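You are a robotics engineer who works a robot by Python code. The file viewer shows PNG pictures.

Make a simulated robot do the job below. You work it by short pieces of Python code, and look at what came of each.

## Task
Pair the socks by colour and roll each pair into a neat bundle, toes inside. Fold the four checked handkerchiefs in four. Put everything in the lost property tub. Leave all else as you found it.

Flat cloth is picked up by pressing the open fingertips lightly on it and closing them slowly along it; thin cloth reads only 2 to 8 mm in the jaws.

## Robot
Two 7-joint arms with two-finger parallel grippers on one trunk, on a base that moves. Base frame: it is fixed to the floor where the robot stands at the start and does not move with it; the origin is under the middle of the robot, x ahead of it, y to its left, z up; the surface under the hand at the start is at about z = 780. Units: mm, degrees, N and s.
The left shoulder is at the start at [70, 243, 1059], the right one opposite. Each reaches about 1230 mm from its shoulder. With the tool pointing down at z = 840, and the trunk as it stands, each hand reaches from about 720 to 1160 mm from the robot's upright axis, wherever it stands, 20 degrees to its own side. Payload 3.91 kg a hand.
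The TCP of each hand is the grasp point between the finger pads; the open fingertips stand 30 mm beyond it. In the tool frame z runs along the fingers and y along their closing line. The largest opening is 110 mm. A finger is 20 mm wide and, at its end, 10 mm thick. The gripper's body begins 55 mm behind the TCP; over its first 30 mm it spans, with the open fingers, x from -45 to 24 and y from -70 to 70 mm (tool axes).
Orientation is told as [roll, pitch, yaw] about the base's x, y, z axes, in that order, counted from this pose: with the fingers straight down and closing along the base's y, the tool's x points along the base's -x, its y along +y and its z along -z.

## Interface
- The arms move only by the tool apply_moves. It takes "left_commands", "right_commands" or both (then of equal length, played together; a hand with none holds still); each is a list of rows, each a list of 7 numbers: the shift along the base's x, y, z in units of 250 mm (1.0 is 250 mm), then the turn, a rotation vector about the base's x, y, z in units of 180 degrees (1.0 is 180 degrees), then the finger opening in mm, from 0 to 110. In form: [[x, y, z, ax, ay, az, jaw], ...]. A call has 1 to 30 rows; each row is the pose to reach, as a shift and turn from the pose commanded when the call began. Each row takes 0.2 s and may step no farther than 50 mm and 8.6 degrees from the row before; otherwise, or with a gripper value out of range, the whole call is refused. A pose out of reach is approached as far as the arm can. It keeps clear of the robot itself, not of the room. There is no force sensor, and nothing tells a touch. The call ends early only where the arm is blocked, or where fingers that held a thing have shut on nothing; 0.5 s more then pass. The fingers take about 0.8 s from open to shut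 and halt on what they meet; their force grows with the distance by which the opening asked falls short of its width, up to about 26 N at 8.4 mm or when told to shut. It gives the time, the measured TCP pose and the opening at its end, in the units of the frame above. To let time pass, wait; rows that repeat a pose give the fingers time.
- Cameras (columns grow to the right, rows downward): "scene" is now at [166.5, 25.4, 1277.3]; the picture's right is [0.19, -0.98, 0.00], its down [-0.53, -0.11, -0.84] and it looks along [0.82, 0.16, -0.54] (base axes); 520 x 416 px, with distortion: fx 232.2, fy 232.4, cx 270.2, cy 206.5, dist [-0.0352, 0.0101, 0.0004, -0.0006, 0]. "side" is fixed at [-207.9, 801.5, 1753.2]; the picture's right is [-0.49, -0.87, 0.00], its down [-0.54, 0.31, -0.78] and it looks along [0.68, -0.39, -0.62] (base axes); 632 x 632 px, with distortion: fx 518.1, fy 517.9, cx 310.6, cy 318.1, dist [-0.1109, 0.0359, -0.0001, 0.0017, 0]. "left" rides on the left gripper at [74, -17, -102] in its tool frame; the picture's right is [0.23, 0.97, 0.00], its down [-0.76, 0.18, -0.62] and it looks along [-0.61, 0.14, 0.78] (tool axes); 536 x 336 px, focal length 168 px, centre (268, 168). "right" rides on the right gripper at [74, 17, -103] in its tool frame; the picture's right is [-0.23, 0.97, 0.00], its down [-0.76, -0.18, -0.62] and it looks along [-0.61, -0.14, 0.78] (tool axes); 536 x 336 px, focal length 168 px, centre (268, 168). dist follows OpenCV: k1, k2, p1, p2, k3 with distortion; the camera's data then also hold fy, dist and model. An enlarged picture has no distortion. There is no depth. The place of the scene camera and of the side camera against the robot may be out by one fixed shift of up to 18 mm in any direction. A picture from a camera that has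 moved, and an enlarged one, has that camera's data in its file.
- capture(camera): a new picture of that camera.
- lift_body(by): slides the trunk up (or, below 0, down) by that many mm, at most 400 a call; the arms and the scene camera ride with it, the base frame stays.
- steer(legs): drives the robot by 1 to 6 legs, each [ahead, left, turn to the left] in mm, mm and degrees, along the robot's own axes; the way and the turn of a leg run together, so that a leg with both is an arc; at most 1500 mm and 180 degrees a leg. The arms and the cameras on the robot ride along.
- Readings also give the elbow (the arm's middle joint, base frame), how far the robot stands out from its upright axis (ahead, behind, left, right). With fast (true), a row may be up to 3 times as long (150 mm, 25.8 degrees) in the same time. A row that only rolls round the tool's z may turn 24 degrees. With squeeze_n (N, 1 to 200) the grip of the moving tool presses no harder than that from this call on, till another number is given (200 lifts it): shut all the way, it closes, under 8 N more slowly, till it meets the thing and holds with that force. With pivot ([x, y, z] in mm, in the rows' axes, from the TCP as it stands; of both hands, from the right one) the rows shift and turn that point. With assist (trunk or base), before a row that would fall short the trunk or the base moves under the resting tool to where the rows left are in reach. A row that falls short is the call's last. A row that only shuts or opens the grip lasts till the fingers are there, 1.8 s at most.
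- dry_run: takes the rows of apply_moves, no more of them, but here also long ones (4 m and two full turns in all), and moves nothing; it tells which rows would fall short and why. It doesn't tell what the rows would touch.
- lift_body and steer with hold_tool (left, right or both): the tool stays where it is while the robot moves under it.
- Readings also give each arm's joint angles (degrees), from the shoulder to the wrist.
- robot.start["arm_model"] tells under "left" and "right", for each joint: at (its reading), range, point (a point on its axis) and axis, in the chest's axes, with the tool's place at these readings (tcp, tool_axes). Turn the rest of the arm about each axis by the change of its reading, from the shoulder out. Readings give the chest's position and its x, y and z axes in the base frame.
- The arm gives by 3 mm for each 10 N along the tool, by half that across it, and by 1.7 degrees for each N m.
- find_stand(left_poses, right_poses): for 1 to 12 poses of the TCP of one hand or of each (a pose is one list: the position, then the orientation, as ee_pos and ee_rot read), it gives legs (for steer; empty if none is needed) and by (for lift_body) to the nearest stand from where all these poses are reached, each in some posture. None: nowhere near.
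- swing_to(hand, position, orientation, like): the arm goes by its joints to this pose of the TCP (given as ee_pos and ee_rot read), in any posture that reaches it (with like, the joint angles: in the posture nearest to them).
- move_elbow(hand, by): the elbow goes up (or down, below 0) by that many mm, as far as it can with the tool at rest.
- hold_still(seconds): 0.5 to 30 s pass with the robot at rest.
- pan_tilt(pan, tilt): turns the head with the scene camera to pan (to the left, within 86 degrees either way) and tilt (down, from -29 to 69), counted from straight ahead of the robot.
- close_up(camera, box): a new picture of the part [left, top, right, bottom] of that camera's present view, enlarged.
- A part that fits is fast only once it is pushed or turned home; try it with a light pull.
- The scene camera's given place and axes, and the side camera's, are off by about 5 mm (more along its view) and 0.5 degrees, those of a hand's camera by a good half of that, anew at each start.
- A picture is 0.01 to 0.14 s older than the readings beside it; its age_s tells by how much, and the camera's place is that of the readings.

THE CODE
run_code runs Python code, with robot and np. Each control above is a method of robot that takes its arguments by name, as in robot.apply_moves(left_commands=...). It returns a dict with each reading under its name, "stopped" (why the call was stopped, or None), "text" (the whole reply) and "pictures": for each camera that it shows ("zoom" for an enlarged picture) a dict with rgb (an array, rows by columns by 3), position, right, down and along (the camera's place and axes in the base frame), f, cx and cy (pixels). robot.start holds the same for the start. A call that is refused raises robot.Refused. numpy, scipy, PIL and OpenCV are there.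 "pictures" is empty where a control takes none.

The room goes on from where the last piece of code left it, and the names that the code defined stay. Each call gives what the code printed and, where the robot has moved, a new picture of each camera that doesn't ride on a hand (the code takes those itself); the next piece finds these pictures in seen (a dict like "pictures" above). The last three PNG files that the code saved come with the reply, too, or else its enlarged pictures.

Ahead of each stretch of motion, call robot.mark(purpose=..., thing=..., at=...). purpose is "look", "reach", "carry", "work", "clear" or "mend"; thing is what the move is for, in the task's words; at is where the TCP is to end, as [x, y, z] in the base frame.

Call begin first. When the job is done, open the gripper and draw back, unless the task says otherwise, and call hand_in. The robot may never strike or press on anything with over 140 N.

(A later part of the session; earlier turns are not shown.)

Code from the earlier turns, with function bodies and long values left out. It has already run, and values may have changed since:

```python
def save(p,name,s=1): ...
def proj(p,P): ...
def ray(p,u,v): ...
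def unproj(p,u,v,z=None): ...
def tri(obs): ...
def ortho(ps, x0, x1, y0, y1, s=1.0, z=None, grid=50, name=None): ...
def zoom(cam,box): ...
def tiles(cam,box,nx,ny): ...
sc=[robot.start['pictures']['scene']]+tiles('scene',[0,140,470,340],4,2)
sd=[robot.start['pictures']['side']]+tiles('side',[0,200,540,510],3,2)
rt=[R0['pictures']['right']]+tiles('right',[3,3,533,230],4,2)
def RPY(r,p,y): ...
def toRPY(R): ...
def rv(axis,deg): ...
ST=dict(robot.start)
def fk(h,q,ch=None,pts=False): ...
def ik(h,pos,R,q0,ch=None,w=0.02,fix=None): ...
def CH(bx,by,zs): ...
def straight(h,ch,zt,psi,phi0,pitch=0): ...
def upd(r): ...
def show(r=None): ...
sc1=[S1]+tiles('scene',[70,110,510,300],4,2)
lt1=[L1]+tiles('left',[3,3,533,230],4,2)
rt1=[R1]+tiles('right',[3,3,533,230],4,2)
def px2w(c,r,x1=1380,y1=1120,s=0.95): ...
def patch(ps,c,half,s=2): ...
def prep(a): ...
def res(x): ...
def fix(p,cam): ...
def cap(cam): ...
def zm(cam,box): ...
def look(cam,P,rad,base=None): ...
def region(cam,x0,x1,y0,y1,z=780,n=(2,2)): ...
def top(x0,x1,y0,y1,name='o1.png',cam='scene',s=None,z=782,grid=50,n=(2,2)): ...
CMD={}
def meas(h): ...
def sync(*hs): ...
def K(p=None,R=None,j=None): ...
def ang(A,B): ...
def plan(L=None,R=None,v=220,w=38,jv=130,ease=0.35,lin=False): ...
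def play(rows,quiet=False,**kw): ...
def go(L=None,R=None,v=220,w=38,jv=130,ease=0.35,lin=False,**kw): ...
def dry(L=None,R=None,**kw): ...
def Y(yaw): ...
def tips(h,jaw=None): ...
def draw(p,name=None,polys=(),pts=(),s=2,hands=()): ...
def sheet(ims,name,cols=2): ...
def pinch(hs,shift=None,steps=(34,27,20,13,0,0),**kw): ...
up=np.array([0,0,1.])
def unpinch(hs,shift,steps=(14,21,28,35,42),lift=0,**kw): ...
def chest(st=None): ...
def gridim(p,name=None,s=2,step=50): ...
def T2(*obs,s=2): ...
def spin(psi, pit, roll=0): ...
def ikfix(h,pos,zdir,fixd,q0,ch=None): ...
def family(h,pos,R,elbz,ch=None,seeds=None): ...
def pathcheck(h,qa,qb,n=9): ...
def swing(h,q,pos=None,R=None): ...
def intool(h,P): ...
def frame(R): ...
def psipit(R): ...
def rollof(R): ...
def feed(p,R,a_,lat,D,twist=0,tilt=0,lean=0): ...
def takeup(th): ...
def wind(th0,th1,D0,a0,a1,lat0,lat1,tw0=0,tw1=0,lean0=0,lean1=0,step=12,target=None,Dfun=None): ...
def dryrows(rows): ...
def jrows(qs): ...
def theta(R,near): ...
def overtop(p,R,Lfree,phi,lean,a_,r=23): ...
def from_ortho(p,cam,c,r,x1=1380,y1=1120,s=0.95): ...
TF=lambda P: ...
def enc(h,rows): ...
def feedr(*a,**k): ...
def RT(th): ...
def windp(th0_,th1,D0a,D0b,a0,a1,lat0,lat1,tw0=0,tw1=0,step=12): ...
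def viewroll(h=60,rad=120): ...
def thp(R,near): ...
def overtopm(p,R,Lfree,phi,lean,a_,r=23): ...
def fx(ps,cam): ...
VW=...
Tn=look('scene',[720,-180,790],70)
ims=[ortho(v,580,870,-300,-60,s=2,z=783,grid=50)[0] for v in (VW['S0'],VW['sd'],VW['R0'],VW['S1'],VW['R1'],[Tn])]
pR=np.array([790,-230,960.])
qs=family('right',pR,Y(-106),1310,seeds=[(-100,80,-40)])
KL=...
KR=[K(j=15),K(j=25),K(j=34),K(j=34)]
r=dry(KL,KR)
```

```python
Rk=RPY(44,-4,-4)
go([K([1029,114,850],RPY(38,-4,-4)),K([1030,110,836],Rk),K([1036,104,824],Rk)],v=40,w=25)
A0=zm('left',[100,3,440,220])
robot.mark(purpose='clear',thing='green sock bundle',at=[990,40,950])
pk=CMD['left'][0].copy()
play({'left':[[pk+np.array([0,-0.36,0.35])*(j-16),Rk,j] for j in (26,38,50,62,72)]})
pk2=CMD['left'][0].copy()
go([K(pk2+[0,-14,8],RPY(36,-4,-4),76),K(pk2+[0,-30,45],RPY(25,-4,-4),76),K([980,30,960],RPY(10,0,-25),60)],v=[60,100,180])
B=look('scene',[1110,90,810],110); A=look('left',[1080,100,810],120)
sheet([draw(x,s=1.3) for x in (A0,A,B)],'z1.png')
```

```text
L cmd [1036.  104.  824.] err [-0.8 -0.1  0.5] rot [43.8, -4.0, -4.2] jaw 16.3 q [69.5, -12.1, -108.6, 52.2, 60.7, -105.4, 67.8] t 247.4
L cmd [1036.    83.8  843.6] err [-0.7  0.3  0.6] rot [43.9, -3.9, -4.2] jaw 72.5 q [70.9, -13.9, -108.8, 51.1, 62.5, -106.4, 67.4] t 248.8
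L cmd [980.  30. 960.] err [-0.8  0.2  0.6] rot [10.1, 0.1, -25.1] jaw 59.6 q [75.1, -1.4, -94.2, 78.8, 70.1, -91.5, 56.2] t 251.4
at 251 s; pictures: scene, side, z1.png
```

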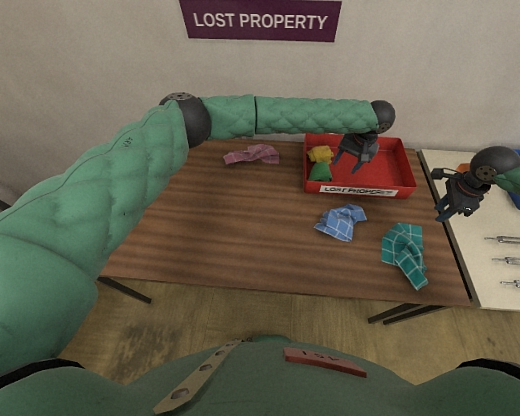

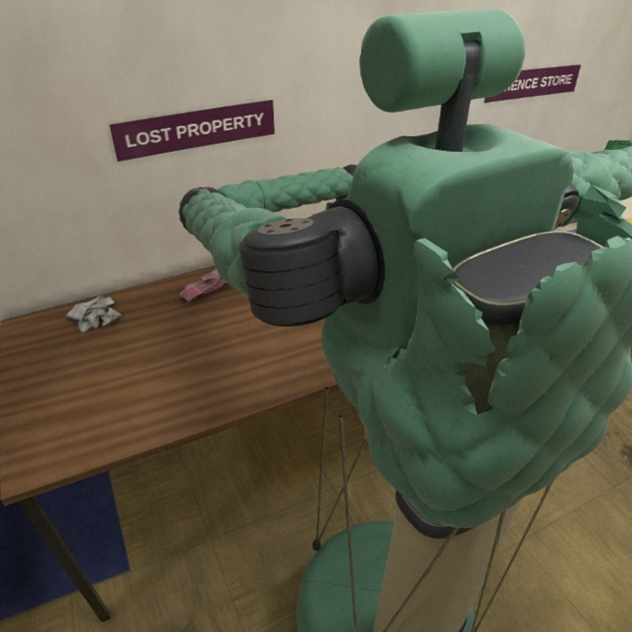

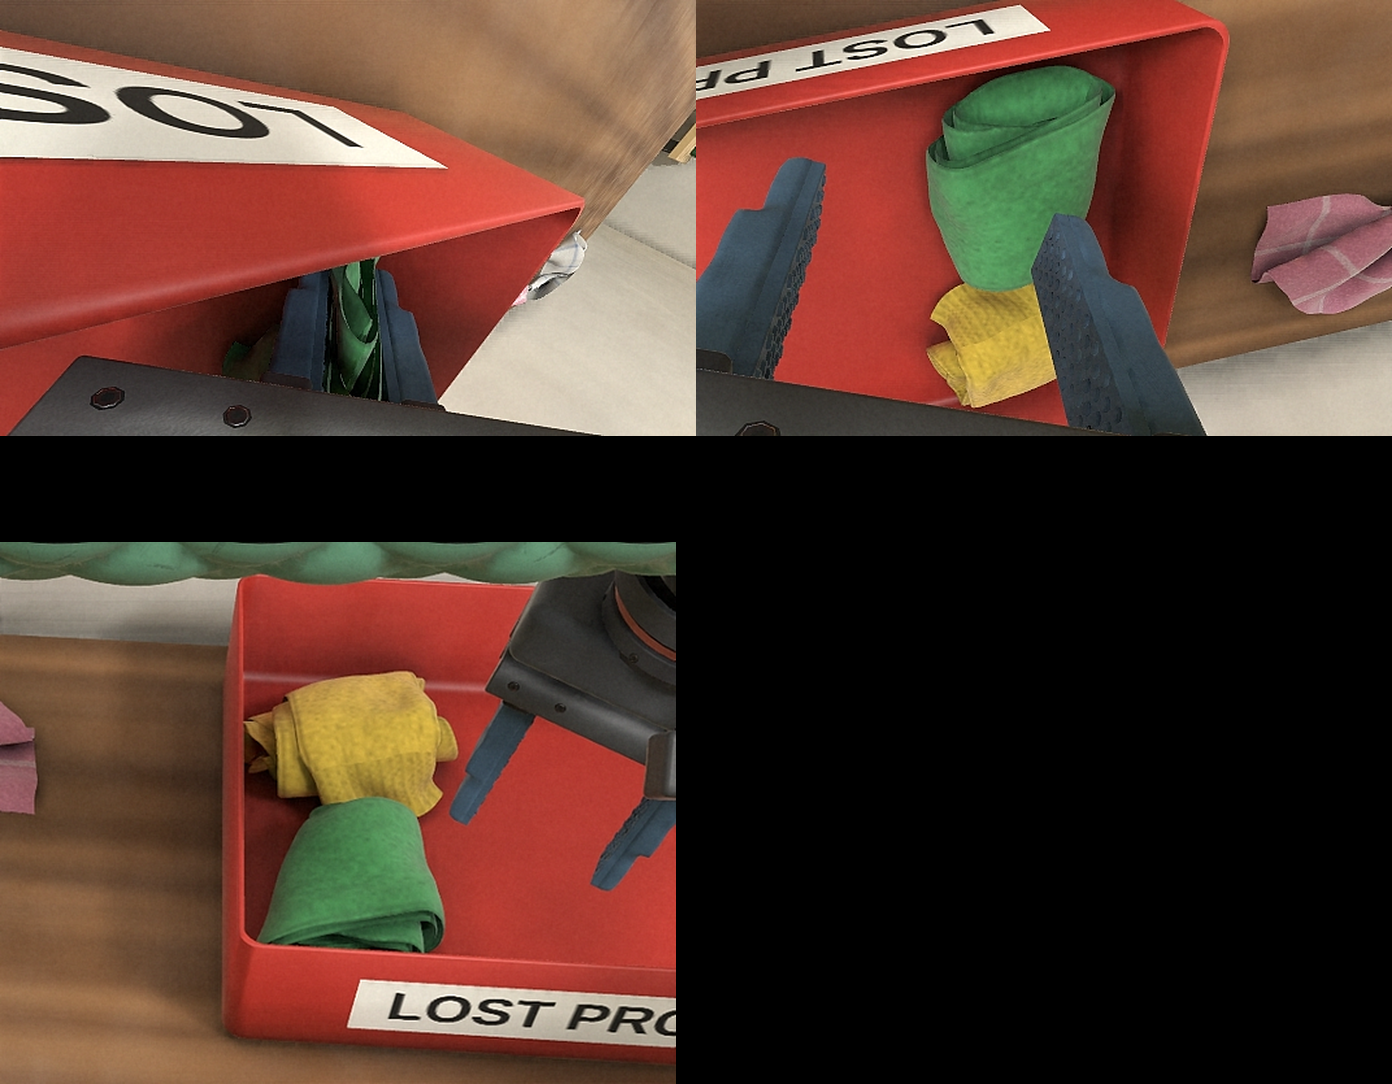

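```python
def U(az): return np.array([np.cos(np.radians(az)),np.sin(np.radians(az)),0])
C1=np.array([827.5,-270,0]); C2=np.array([694,-87.5,0])
pR=C1+14*U(75)+20*U(164); pL=C2+14*U(-16)+20*U(-106)
robot.mark(purpose='reach',thing='teal handkerchief',at=[*map(float,pL[:2]),811])
KL=[K(pL+[25,15,900],Y(-16),30),K(pL+up*838,Y(-16),30)]; KR=[K(pR+up*895,Y(-106),30),K(pR+up*838,Y(-106),30)]
r=dry(KL,KR)
if 'every row' in r['text']:
    go(KL,KR,v=[200,120])
    def foot(h,z=781):
        p,R=meas(h); d=np.array([0,0,z+30-p[2]]); return [[q+d for q in pl] for pl in tips(h)]
    a_=look('left',pL+up*785,60); b_=look('right',pR+up*785,60)
    sheet([draw(a_,polys=foot('left'),s=1.4),draw(b_,polys=foot('right'),s=1.4)],'z1.png')
```

```text
11 rows: every row is in reach
L cmd [ 701.9 -110.6  838. ] err [-1.2  0.2 -0.1] rot [0.1, -0.1, -16.3] jaw 30.3 q [59.7, -12.4, -100.8, 86.5, 60.1, -84.9, 86.3] t 254.5
R cmd [ 811.9 -251.   838. ] err [-0.6  0.3 -0.1] rot [0.1, 0.3, -105.8] jaw 30.0 q [20.9, 77.6, -50.8, 111.3, -113.5, 67.5, -40.0] t 254.5
at 254 s; pictures: scene, side, z1.png
```

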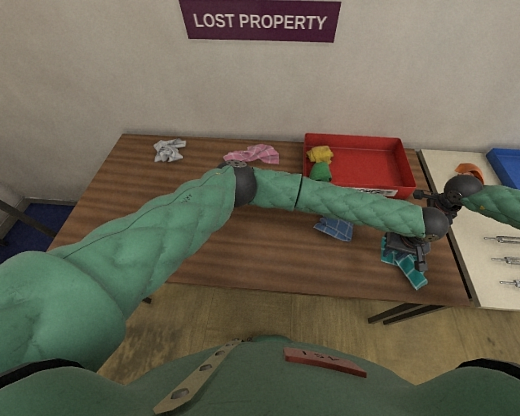

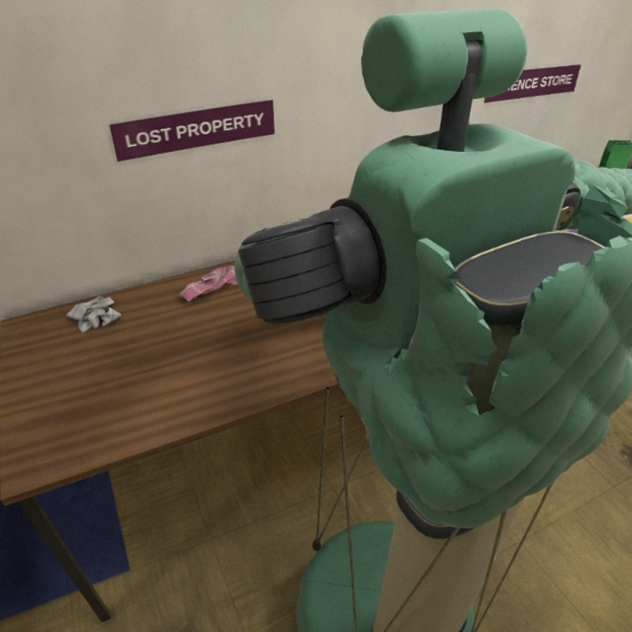

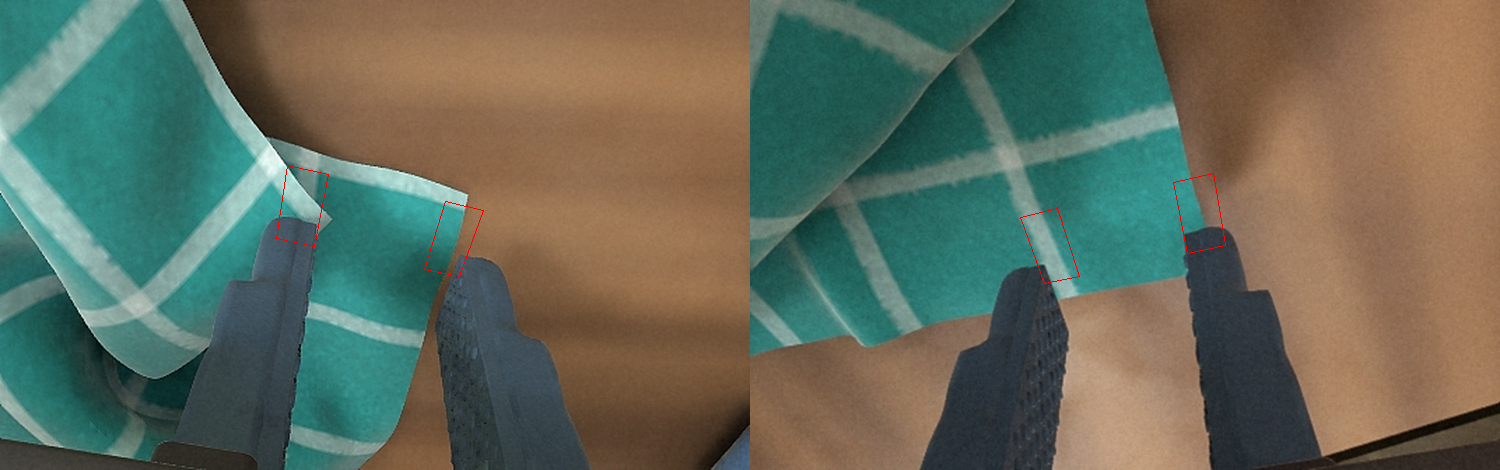

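```python
pL=C2+18*U(-16)+18*U(-106)
go([K(pL+up*834,None,26),K(pL+up*809)],[K(pR+up*825),K(pR+up*809)],v=50)
rows={}
for h,sd_,st in (('left',U(-106),(22,18,14,0,0)),('right',U(164),(25,20,14,0,0))):
    p_,R_,j=CMD[h]; rows[h]=[[p_+sd_*(j-max(x,3))/2,R_,float(x)] for x in st]
play(rows)
a_=look('left',CMD['left'][0]-up*25,50); b_=look('right',CMD['right'][0]-up*25,50)
sheet([draw(a_,s=1.4),draw(b_,s=1.4)],'z1.png')
```

```text
L cmd [ 706.3 -109.8  809. ] err [-1.5  0.2  3. ] rot [0.1, 0.0, -16.3] jaw 26.6 q [58.3, -12.5, -101.7, 84.2, 59.0, -83.2, 84.8] t 255.9
R cmd [ 811.9 -251.   809. ] err [-0.6  0.1  2.8] rot [0.2, 0.2, -105.8] jaw 30.0 q [20.1, 75.9, -51.5, 109.2, -115.0, 66.3, -40.5] t 255.9
L cmd [ 703.2 -120.8  809. ] err [-1.1  0.6  3. ] rot [0.1, 0.0, -15.9] jaw 0.0 q [57.9, -13.6, -101.6, 82.8, 58.9, -83.4, 85.0] t 257.2
R cmd [ 798.9 -247.2  809. ] err [0.5 0.4 2.7] rot [0.2, 0.1, -106.3] jaw 1.9 q [19.2, 76.7, -51.7, 110.6, -115.6, 65.6, -38.8] t 257.2
at 257 s; pictures: scene, side, z1.png
```

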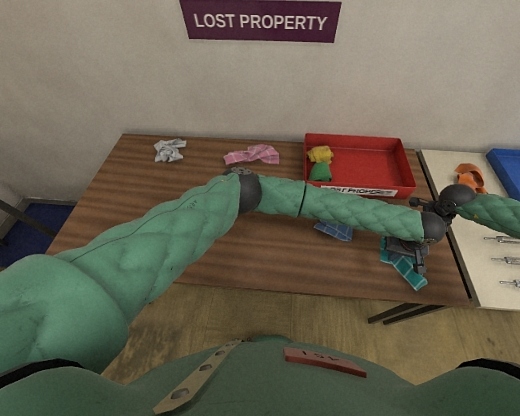

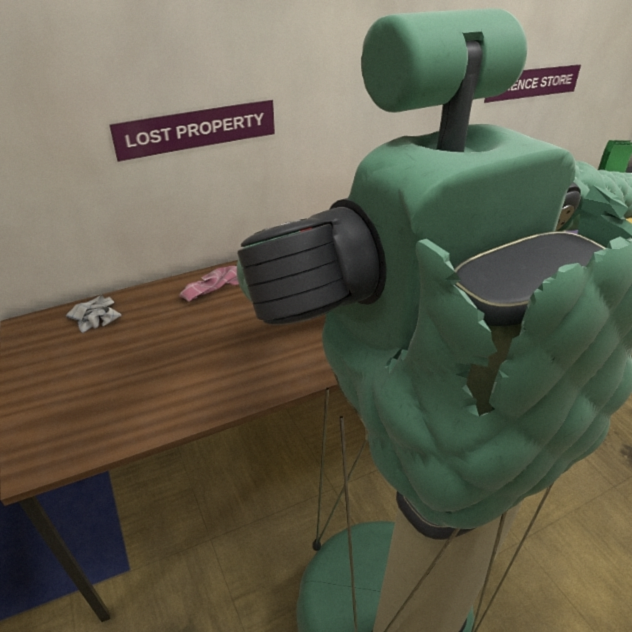

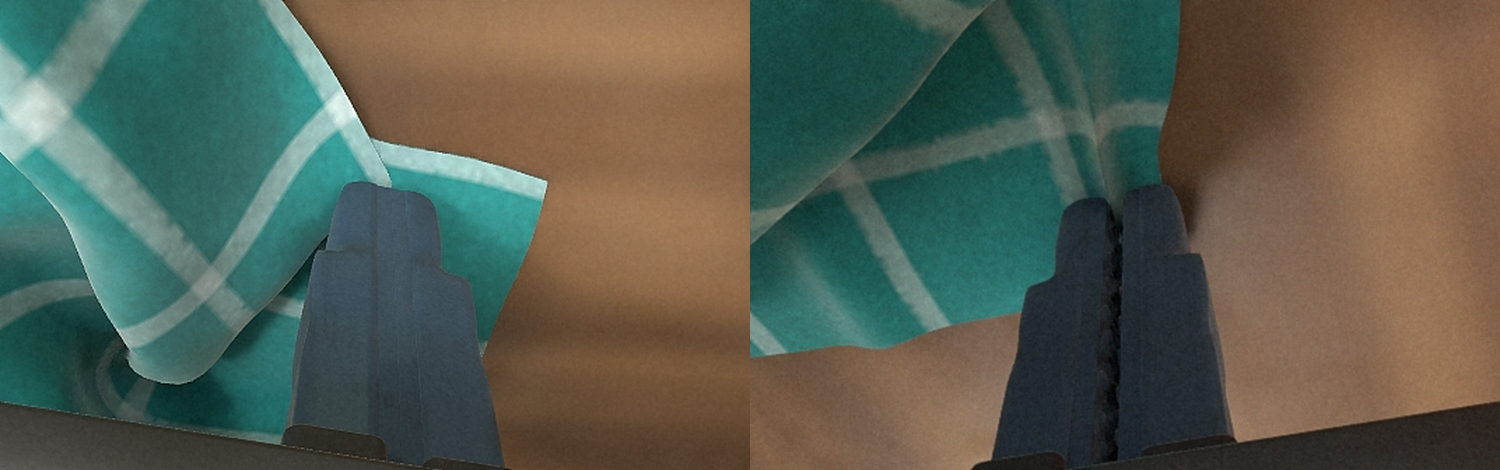

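```python
robot.mark(purpose='mend',thing='teal handkerchief',at=[*map(float,pL[:2]),811])
p_,R_,j=CMD['left']; sd_=U(-106)
go([K(p_+up*10-sd_*8,None,14),K(p_+up*12-sd_*28,None,28)],v=50)
a_=look('left',pL+up*785,55); c_=look('scene',pL+up*790,50)
sheet([draw(a_,polys=foot('left'),s=1.4),draw(c_,s=1.2)],'z1.png')
```

```text
L cmd [710.9 -93.9 821. ] err [-0.4  0.5  0.2] rot [0.1, 0.2, -15.9] jaw 27.0 q [59.1, -10.7, -101.3, 86.5, 59.6, -83.8, 85.4] t 258.7
at 259 s; pictures: scene, side, z1.png
```

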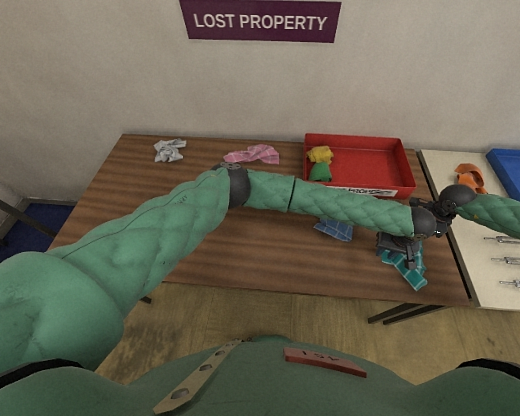

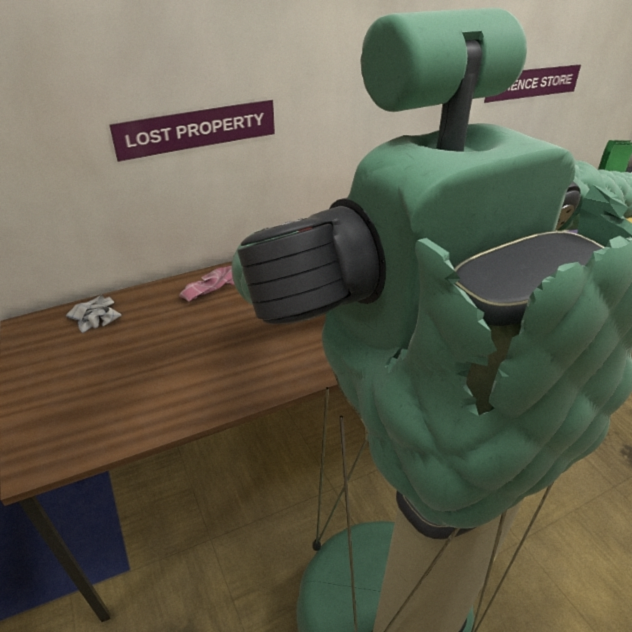

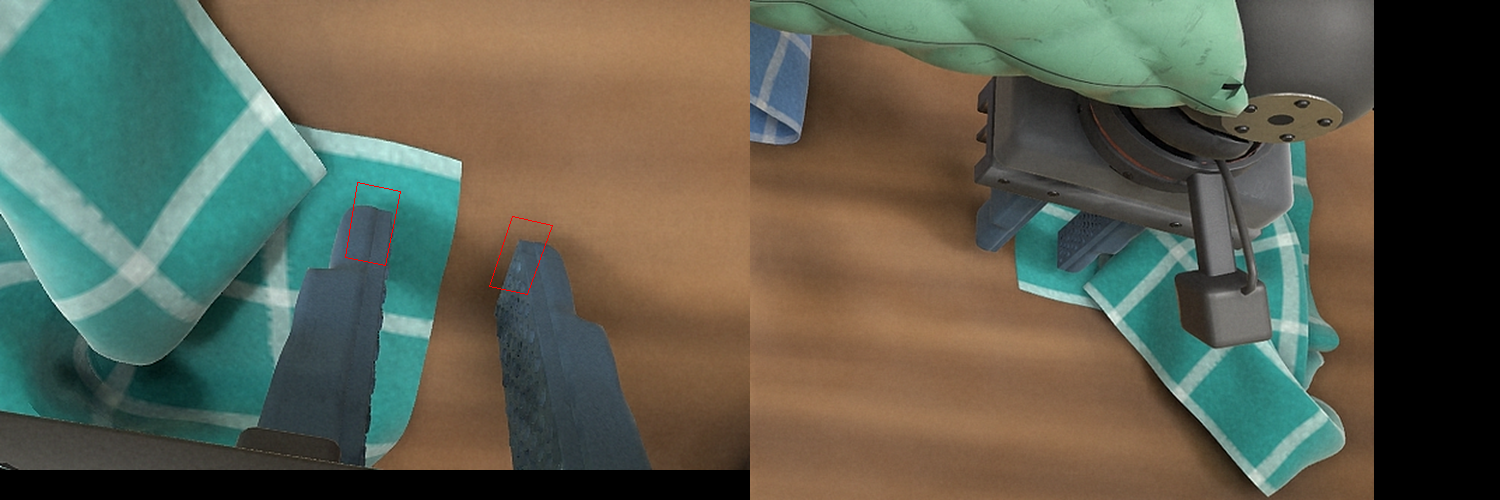

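```python
pL=C2+23*U(-16)+14.5*U(-106)
go([K(pL-sd_*6+up*815,None,23),K(pL+up*813),K(pL+up*809)],v=25)
a0_=look('left',pL+up*785,50)
p_,R_,j=CMD['left']; play({'left':[[p_+sd_*(j-max(x,3))/2*0.8,R_,float(x)] for x in (19,15,12,0,0)]})
a_=look('left',CMD['left'][0]-up*25,50)
sheet([draw(a0_,s=1.4),draw(a_,s=1.4)],'z1.png')
```

```text
L cmd [ 712.1 -107.8  809. ] err [-1.1 -0.2  2.4] rot [0.0, 0.0, -15.9] jaw 21.1 q [58.3, -12.2, -101.5, 83.7, 59.1, -83.1, 84.4] t 260.5
L cmd [ 709.9 -115.5  809. ] err [-0.7  0.3  2.4] rot [0.2, 0.3, -16.0] jaw 0.0 q [58.1, -13.1, -101.4, 82.7, 59.4, -83.4, 84.1] t 261.9
at 262 s; pictures: scene, side, z1.png
```

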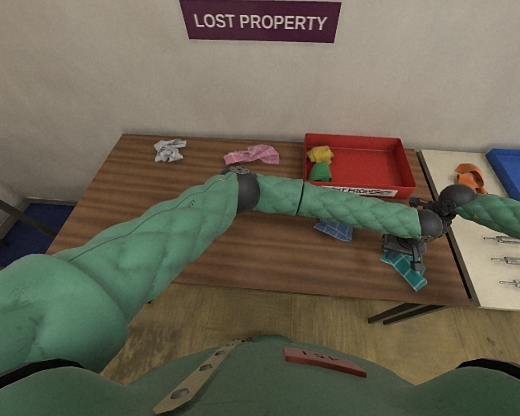

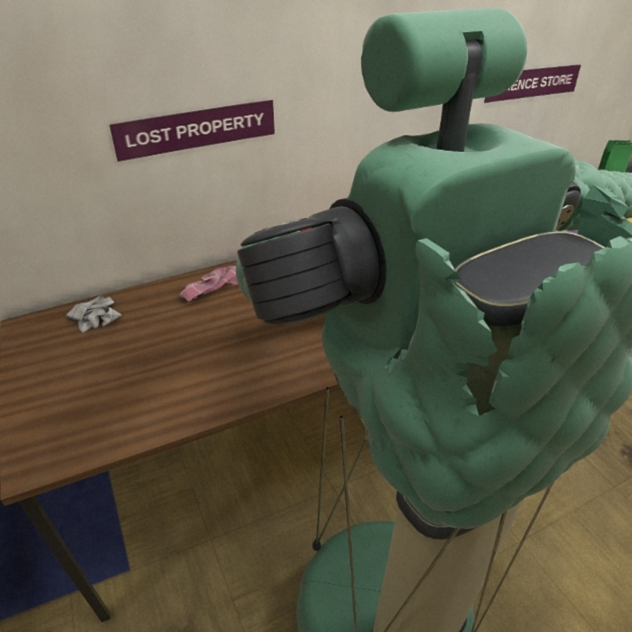

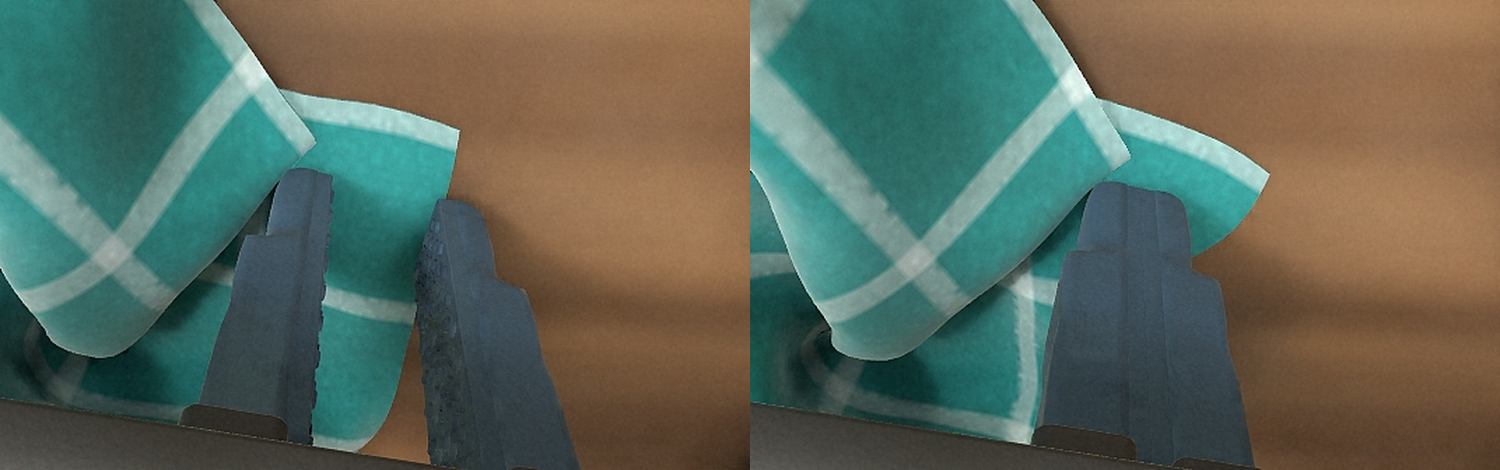

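```python
p_,R_,j=CMD['left']
pL=C2+25*U(-16)+20.5*U(-106)
go([K(p_+up*6,None,0),K(p_+up*7-sd_*8,None,16),K(pL-sd_*8+up*815.5,None,36),K(pL+up*814.5)],v=25,jv=40)
a_=look('left',pL+up*785,55); c_=look('scene',pL+up*790,50)
sheet([draw(a_,polys=foot('left'),s=1.4),draw(c_,s=1.2)],'z1.png')
```

```text
L cmd [ 712.4 -114.1  814.5] err [-1.1  0.1 -0.1] rot [0.1, 0.1, -15.9] jaw 35.9 q [58.7, -12.9, -101.5, 83.2, 59.7, -83.2, 84.5] t 264.2
at 264 s; pictures: scene, side, z1.png
```

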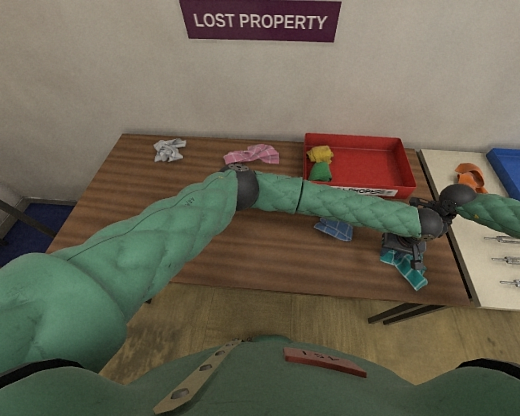

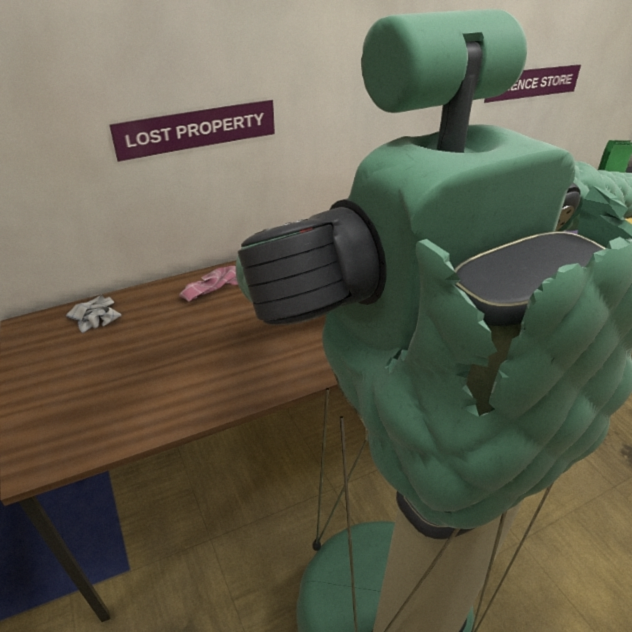

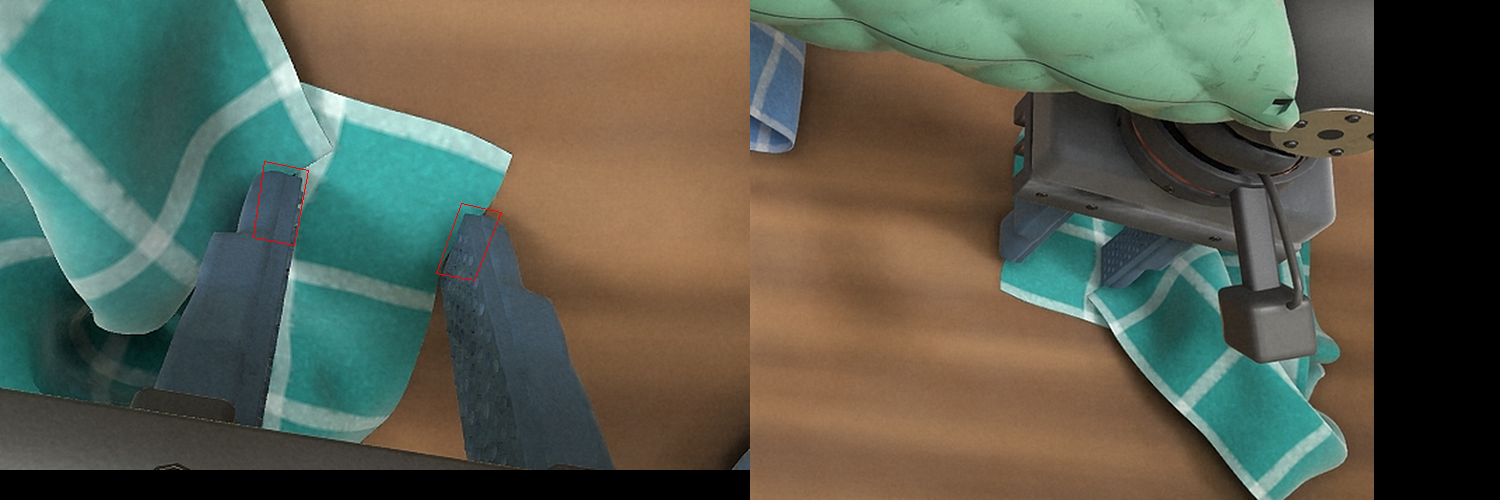

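```python
pL=C2+36*U(-16)+19.5*U(-106)
go([K(pL+up*814.5),K(pL+up*809)],v=25)
a0_=look('left',pL+up*785,50)
p_,R_,j=CMD['left']; play({'left':[[p_+sd_*(j-max(x,3))/2*0.5,R_,float(x)] for x in (31,26,20,14,0,0)]})
a_=look('left',CMD['left'][0]-up*25,50)
sheet([draw(a0_,s=1.4),draw(a_,s=1.4)],'z1.png')
```

```text
L cmd [ 723.2 -116.2  809. ] err [-0.6  0.3  2.1] rot [0.1, 0.1, -15.9] jaw 35.9 q [58.7, -13.0, -101.2, 81.7, 59.8, -82.8, 83.2] t 265.7
L cmd [ 721.  -124.1  809. ] err [-0.6  0.5  2.2] rot [0.0, 0.1, -15.9] jaw 1.9 q [58.4, -13.9, -101.1, 80.8, 59.7, -82.8, 83.1] t 267.1
at 267 s; pictures: scene, side, z1.png
```

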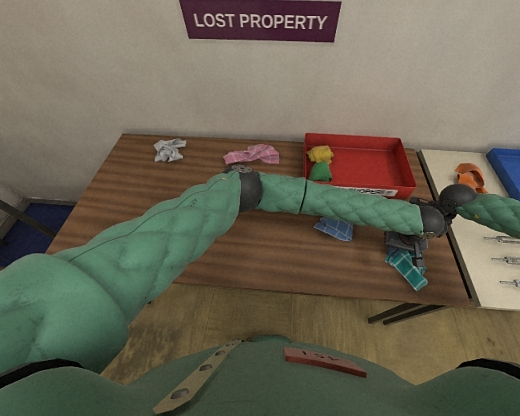

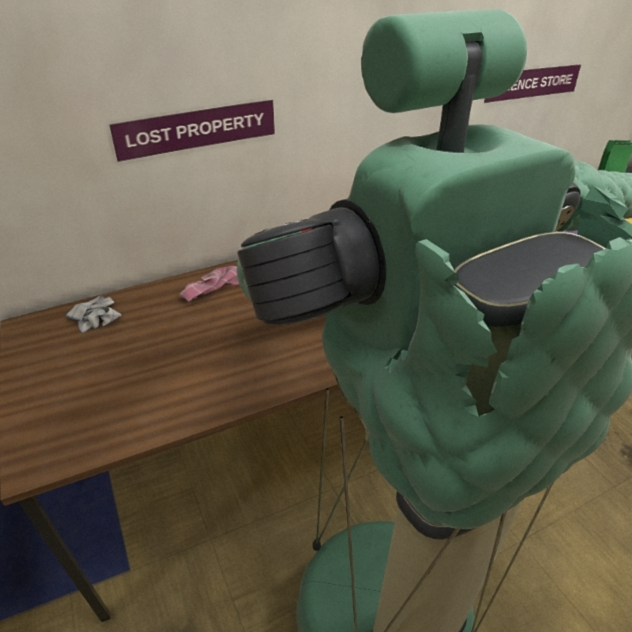

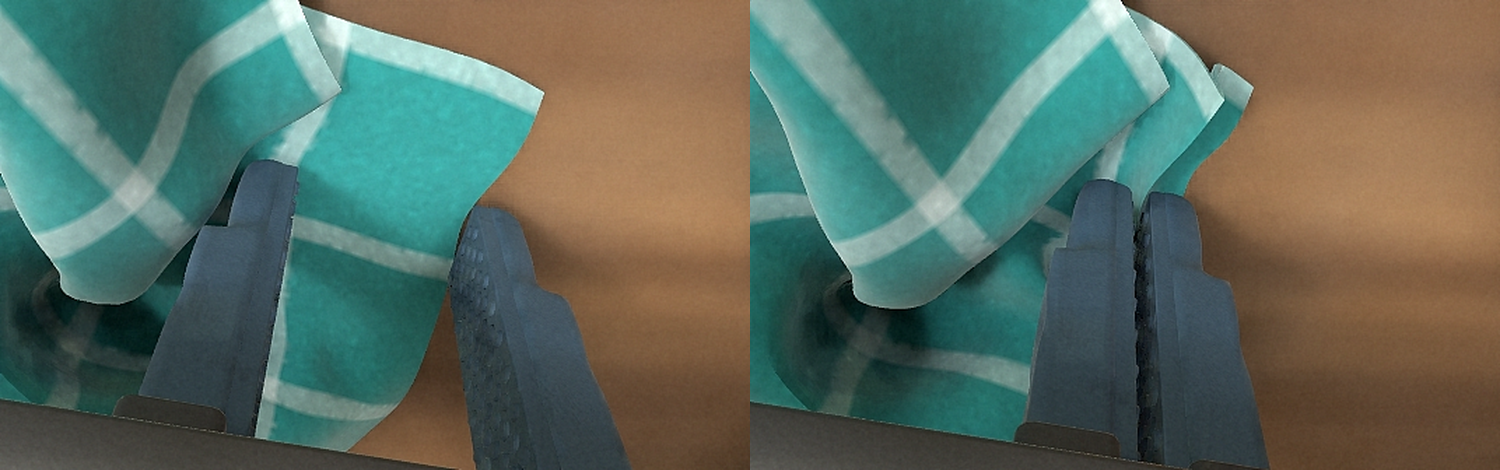

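```python
def pair(c,w,az=90): c=np.array(c,float); d=U(az); return c+d*w/2,c-d*w/2
robot.mark(purpose='carry',thing='teal handkerchief',at=[870,220,1130])
KL=[];KR=[]
for c,w,az,yl,yr in [((760,-183,880),160,120,-28,-100),((775,-160,1020),195,108,-60,-92),((810,-30,1140),212,96,-84,-90),((870,330,1130),220,90,-90,-90)]:
    l_,r_=pair(c,w,az); KL.append(K(l_,Y(yl))); KR.append(K(r_,Y(yr)))
r=dry(KL,KR)
if 'every row' in r['text']:
    go(KL,KR,v=[130,170,190,200],ease=0.6)
    def viewH(P,rad=190):
        B=look('scene',P,rad); sheet([draw(x,s=1.3) for x in (cap('left'),cap('right'),B)],'z1.png'); return B
    B=viewH([870,330,990])
```

```text
21 rows: every row is in reach
L cmd [ 870.  440. 1130.] err [-0.8  1.8  0.8] rot [-0.1, 0.1, -89.9] jaw 1.9 q [81.9, 48.1, -85.1, 125.2, 84.5, -92.2, -13.6] t 272.6
R cmd [ 870.  220. 1130.] err [-0.6  3.3  0.2] rot [0.1, 0.1, -89.9] jaw 1.9 q [73.1, 39.4, -75.4, 123.5, -99.6, 100.0, -7.9] t 272.6
at 273 s; pictures: scene, side, z1.png
```

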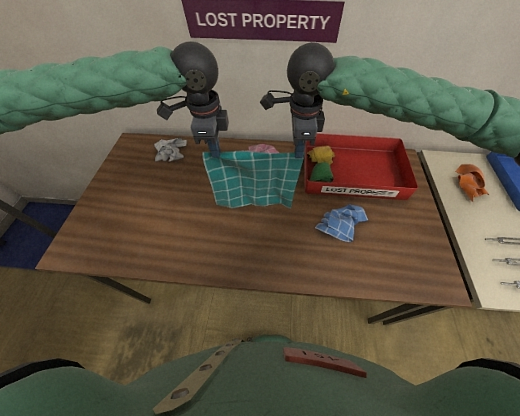

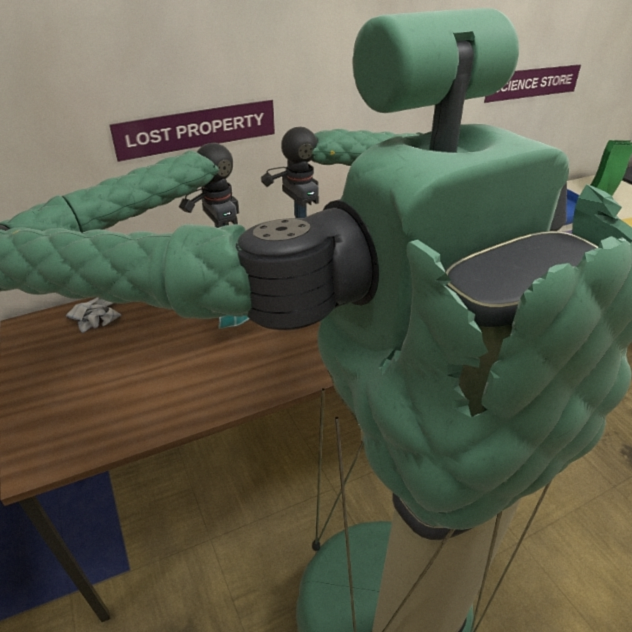

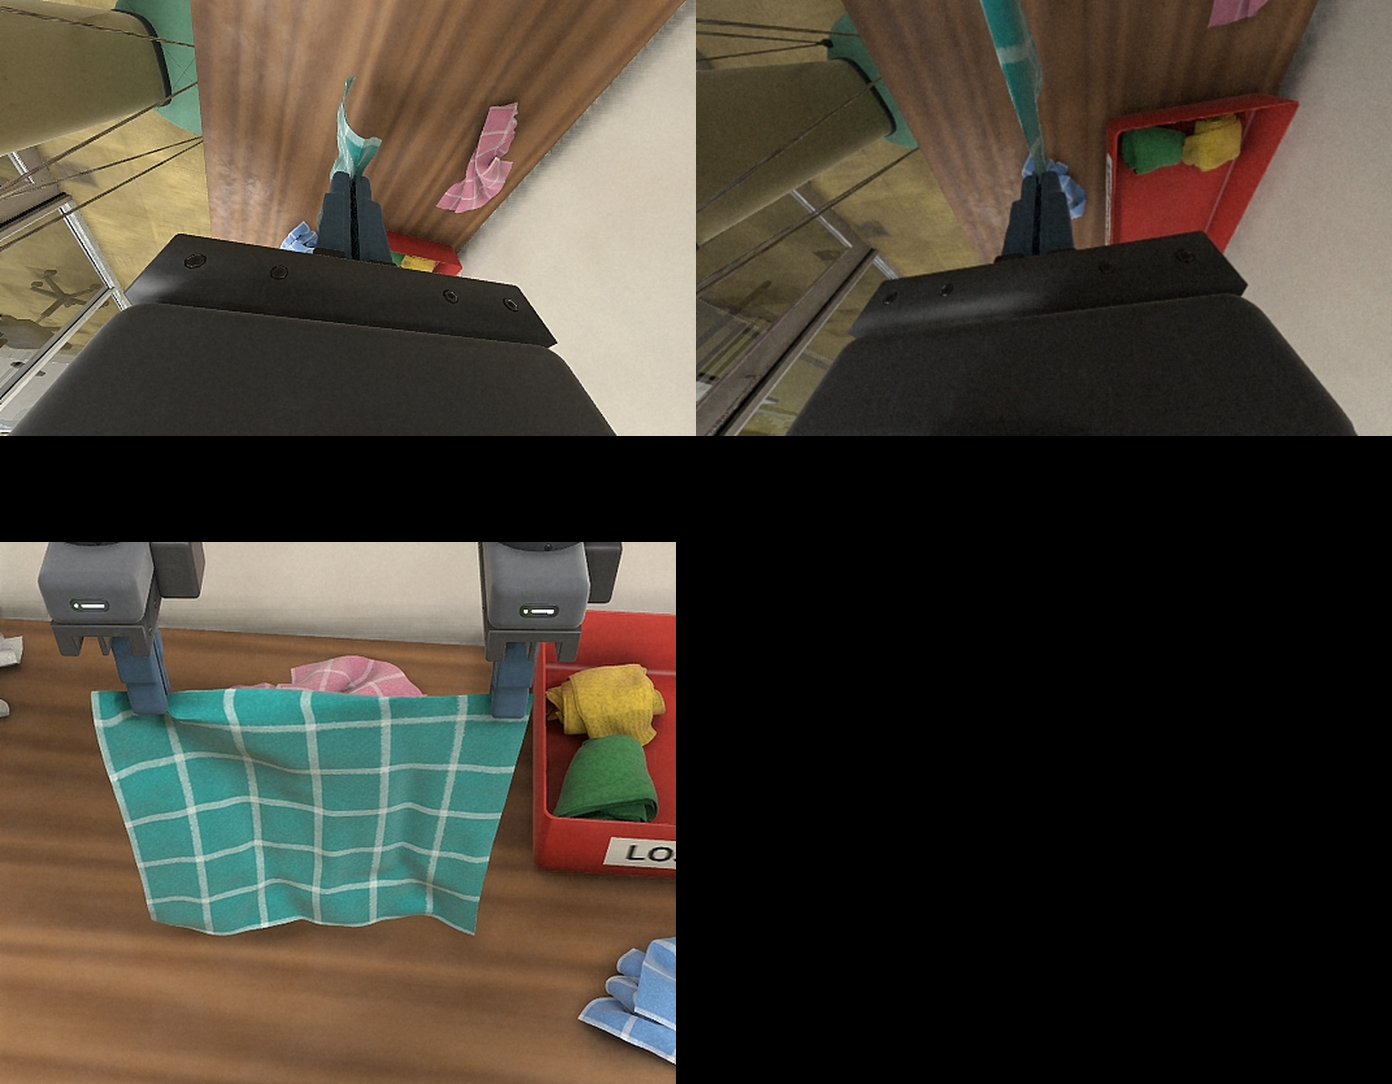

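```python
def onx(p,u,v,x):
    d=ray(p,u,v); return p['position']+d*(x-p['position'][0])/d[0]
for uv in [(93,692),(532,702),(152,920),(475,936),(315,922)]: print(uv,onx(B,uv[0]/1.3,(uv[1]-542)/1.3,870))
Lc=cap('left'); print(tri([(B,152/1.3,(920-542)/1.3),(Lc,352/1.3,76/1.3)]))
show()
```

```text
(93, 692) [ 870.   477.7 1107.1]
(532, 702) [ 870.   209.  1102.1]
(152, 920) [870.  490.5 854.5]
(475, 936) [870.  223.4 835.2]
(315, 922) [870.  356.4 854. ]
(array([862.4, 486.3, 866.8]), [0.8133207303504585, 0.8133207303505172])
L [869.2, 441.8, 1130.8] [-0.1, 0.1, -89.9] jaw 1.9 q [81.9, 48.1, -85.1, 125.2, 84.5, -92.2, -13.6] elb [703.0, 916.0, 1312.0]
R [869.4, 223.3, 1130.2] [0.1, 0.1, -89.9] jaw 1.9 q [73.1, 39.4, -75.4, 123.5, -99.6, 100.0, -7.9] elb [754.0, -261.0, 1244.0]
t 272.6 stopped None base [255.5, 290.0, 0.7] chest [266.4, 292.4, 1362.6]
at 273 s; pictures: none, as the robot has not moved
```

```python
def both(pts,w,az=90,Rl=None,Rr=None):
    KL=[];KR=[]
    for c in pts:
        l_,r_=pair(c,w,az); KL.append(K(l_,Rl)); KR.append(K(r_,Rr))
    return KL,KR
robot.mark(purpose='work',thing='spreading the teal handkerchief',at=[700,220,835])
KL,KR=both([(970,330,1110),(995,330,1075),(965,330,1035),(880,330,955),(790,330,880),(700,330,835)],219)
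r=dry(KL,KR)
if 'every row' in r['text']:
    go(KL,KR,v=[150,120,130,150,150,130])
    ps=top(640,1000,140,540)
```

```text
14 rows: every row is in reach
L cmd [700.  439.5 835. ] err [-1.4  1.   0. ] rot [0.0, 0.0, -89.9] jaw 1.9 q [58.4, 48.9, -101.9, 130.1, 49.8, -78.0, -2.5] t 278.1
R cmd [700.  220.5 835. ] err [-0.4  2.1  0.6] rot [0.1, 0.1, -90.1] jaw 1.9 q [49.8, 41.2, -92.2, 128.0, -132.1, 86.5, -0.6] t 278.1
at 278 s; pictures: scene, side, o1.png
```

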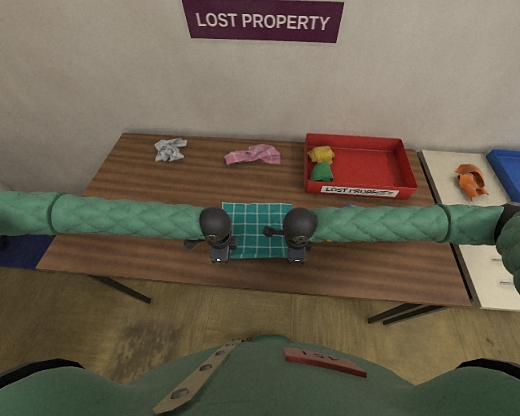

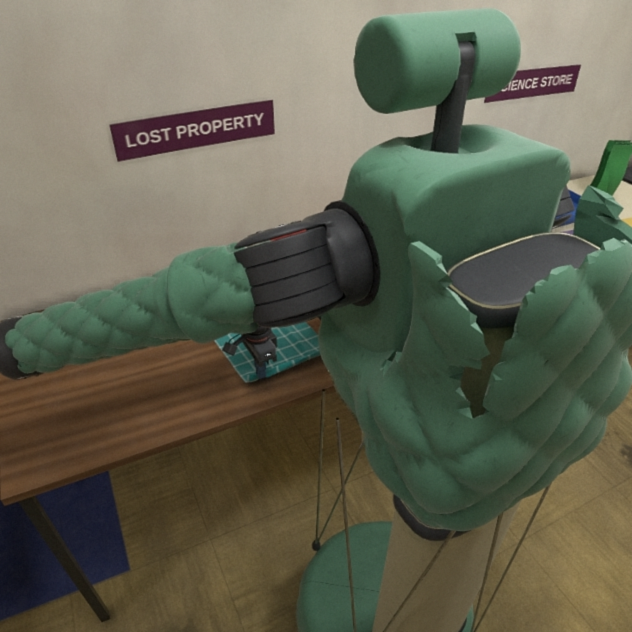

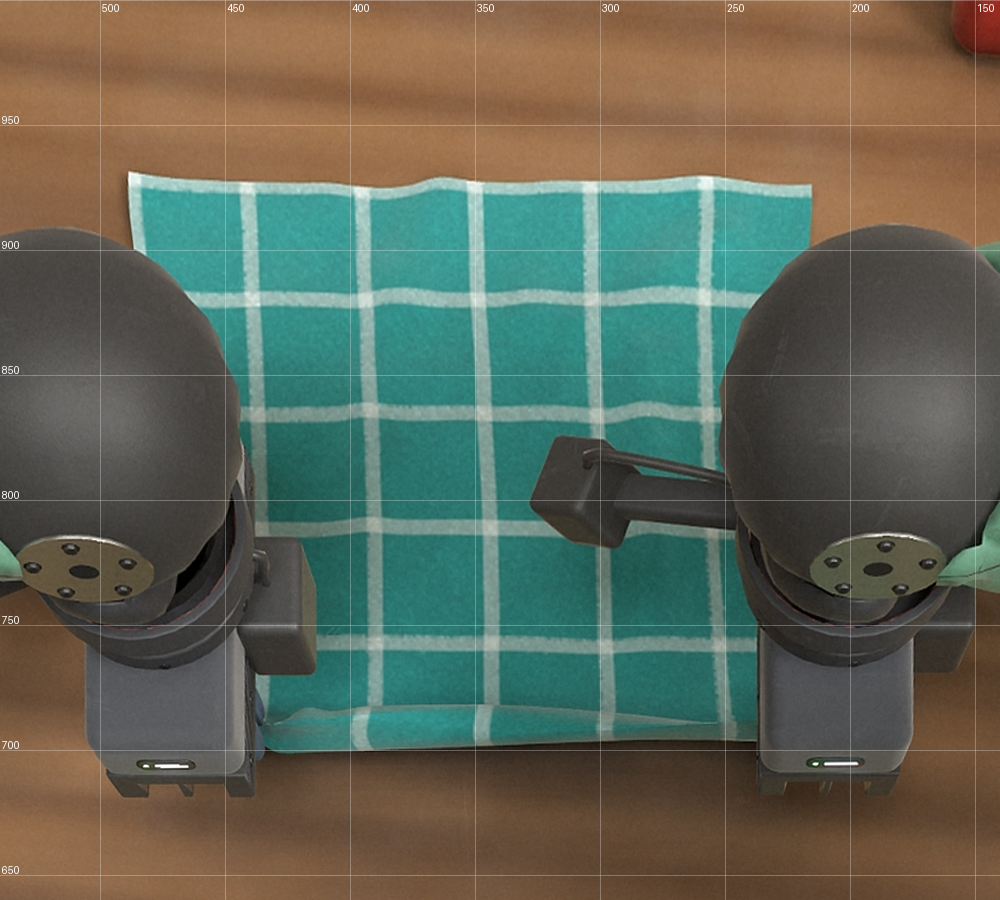

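```python
robot.mark(purpose='work',thing='folding the teal handkerchief',at=[893,230,815])
KL,KR=both([(725,331,872),(790,334,896),(855,337,872),(886,339,835),(893,339,817)],219,az=89.6)
go(KL,KR,v=[110,130,130,90,50])
ps=top(740,1000,160,540)
a_=look('left',CMD['left'][0]-up*25,70); b_=look('right',CMD['right'][0]-up*25,70)
sheet([draw(a_,s=1.3),draw(b_,s=1.3)],'z1.png')
```

```text
L cmd [893.8 448.5 817. ] err [-1.1  1.4  1.7] rot [0.0, -0.1, -89.9] jaw 1.9 q [63.5, 43.3, -96.8, 108.6, 62.3, -73.3, -19.8] t 281.4
R cmd [892.2 229.5 817. ] err [-0.   2.2  3.7] rot [0.2, 0.1, -90.0] jaw 1.9 q [55.9, 35.6, -87.2, 106.8, -122.2, 81.5, -16.5] t 281.4
at 281 s; pictures: scene, side, o1.png, z1.png
```

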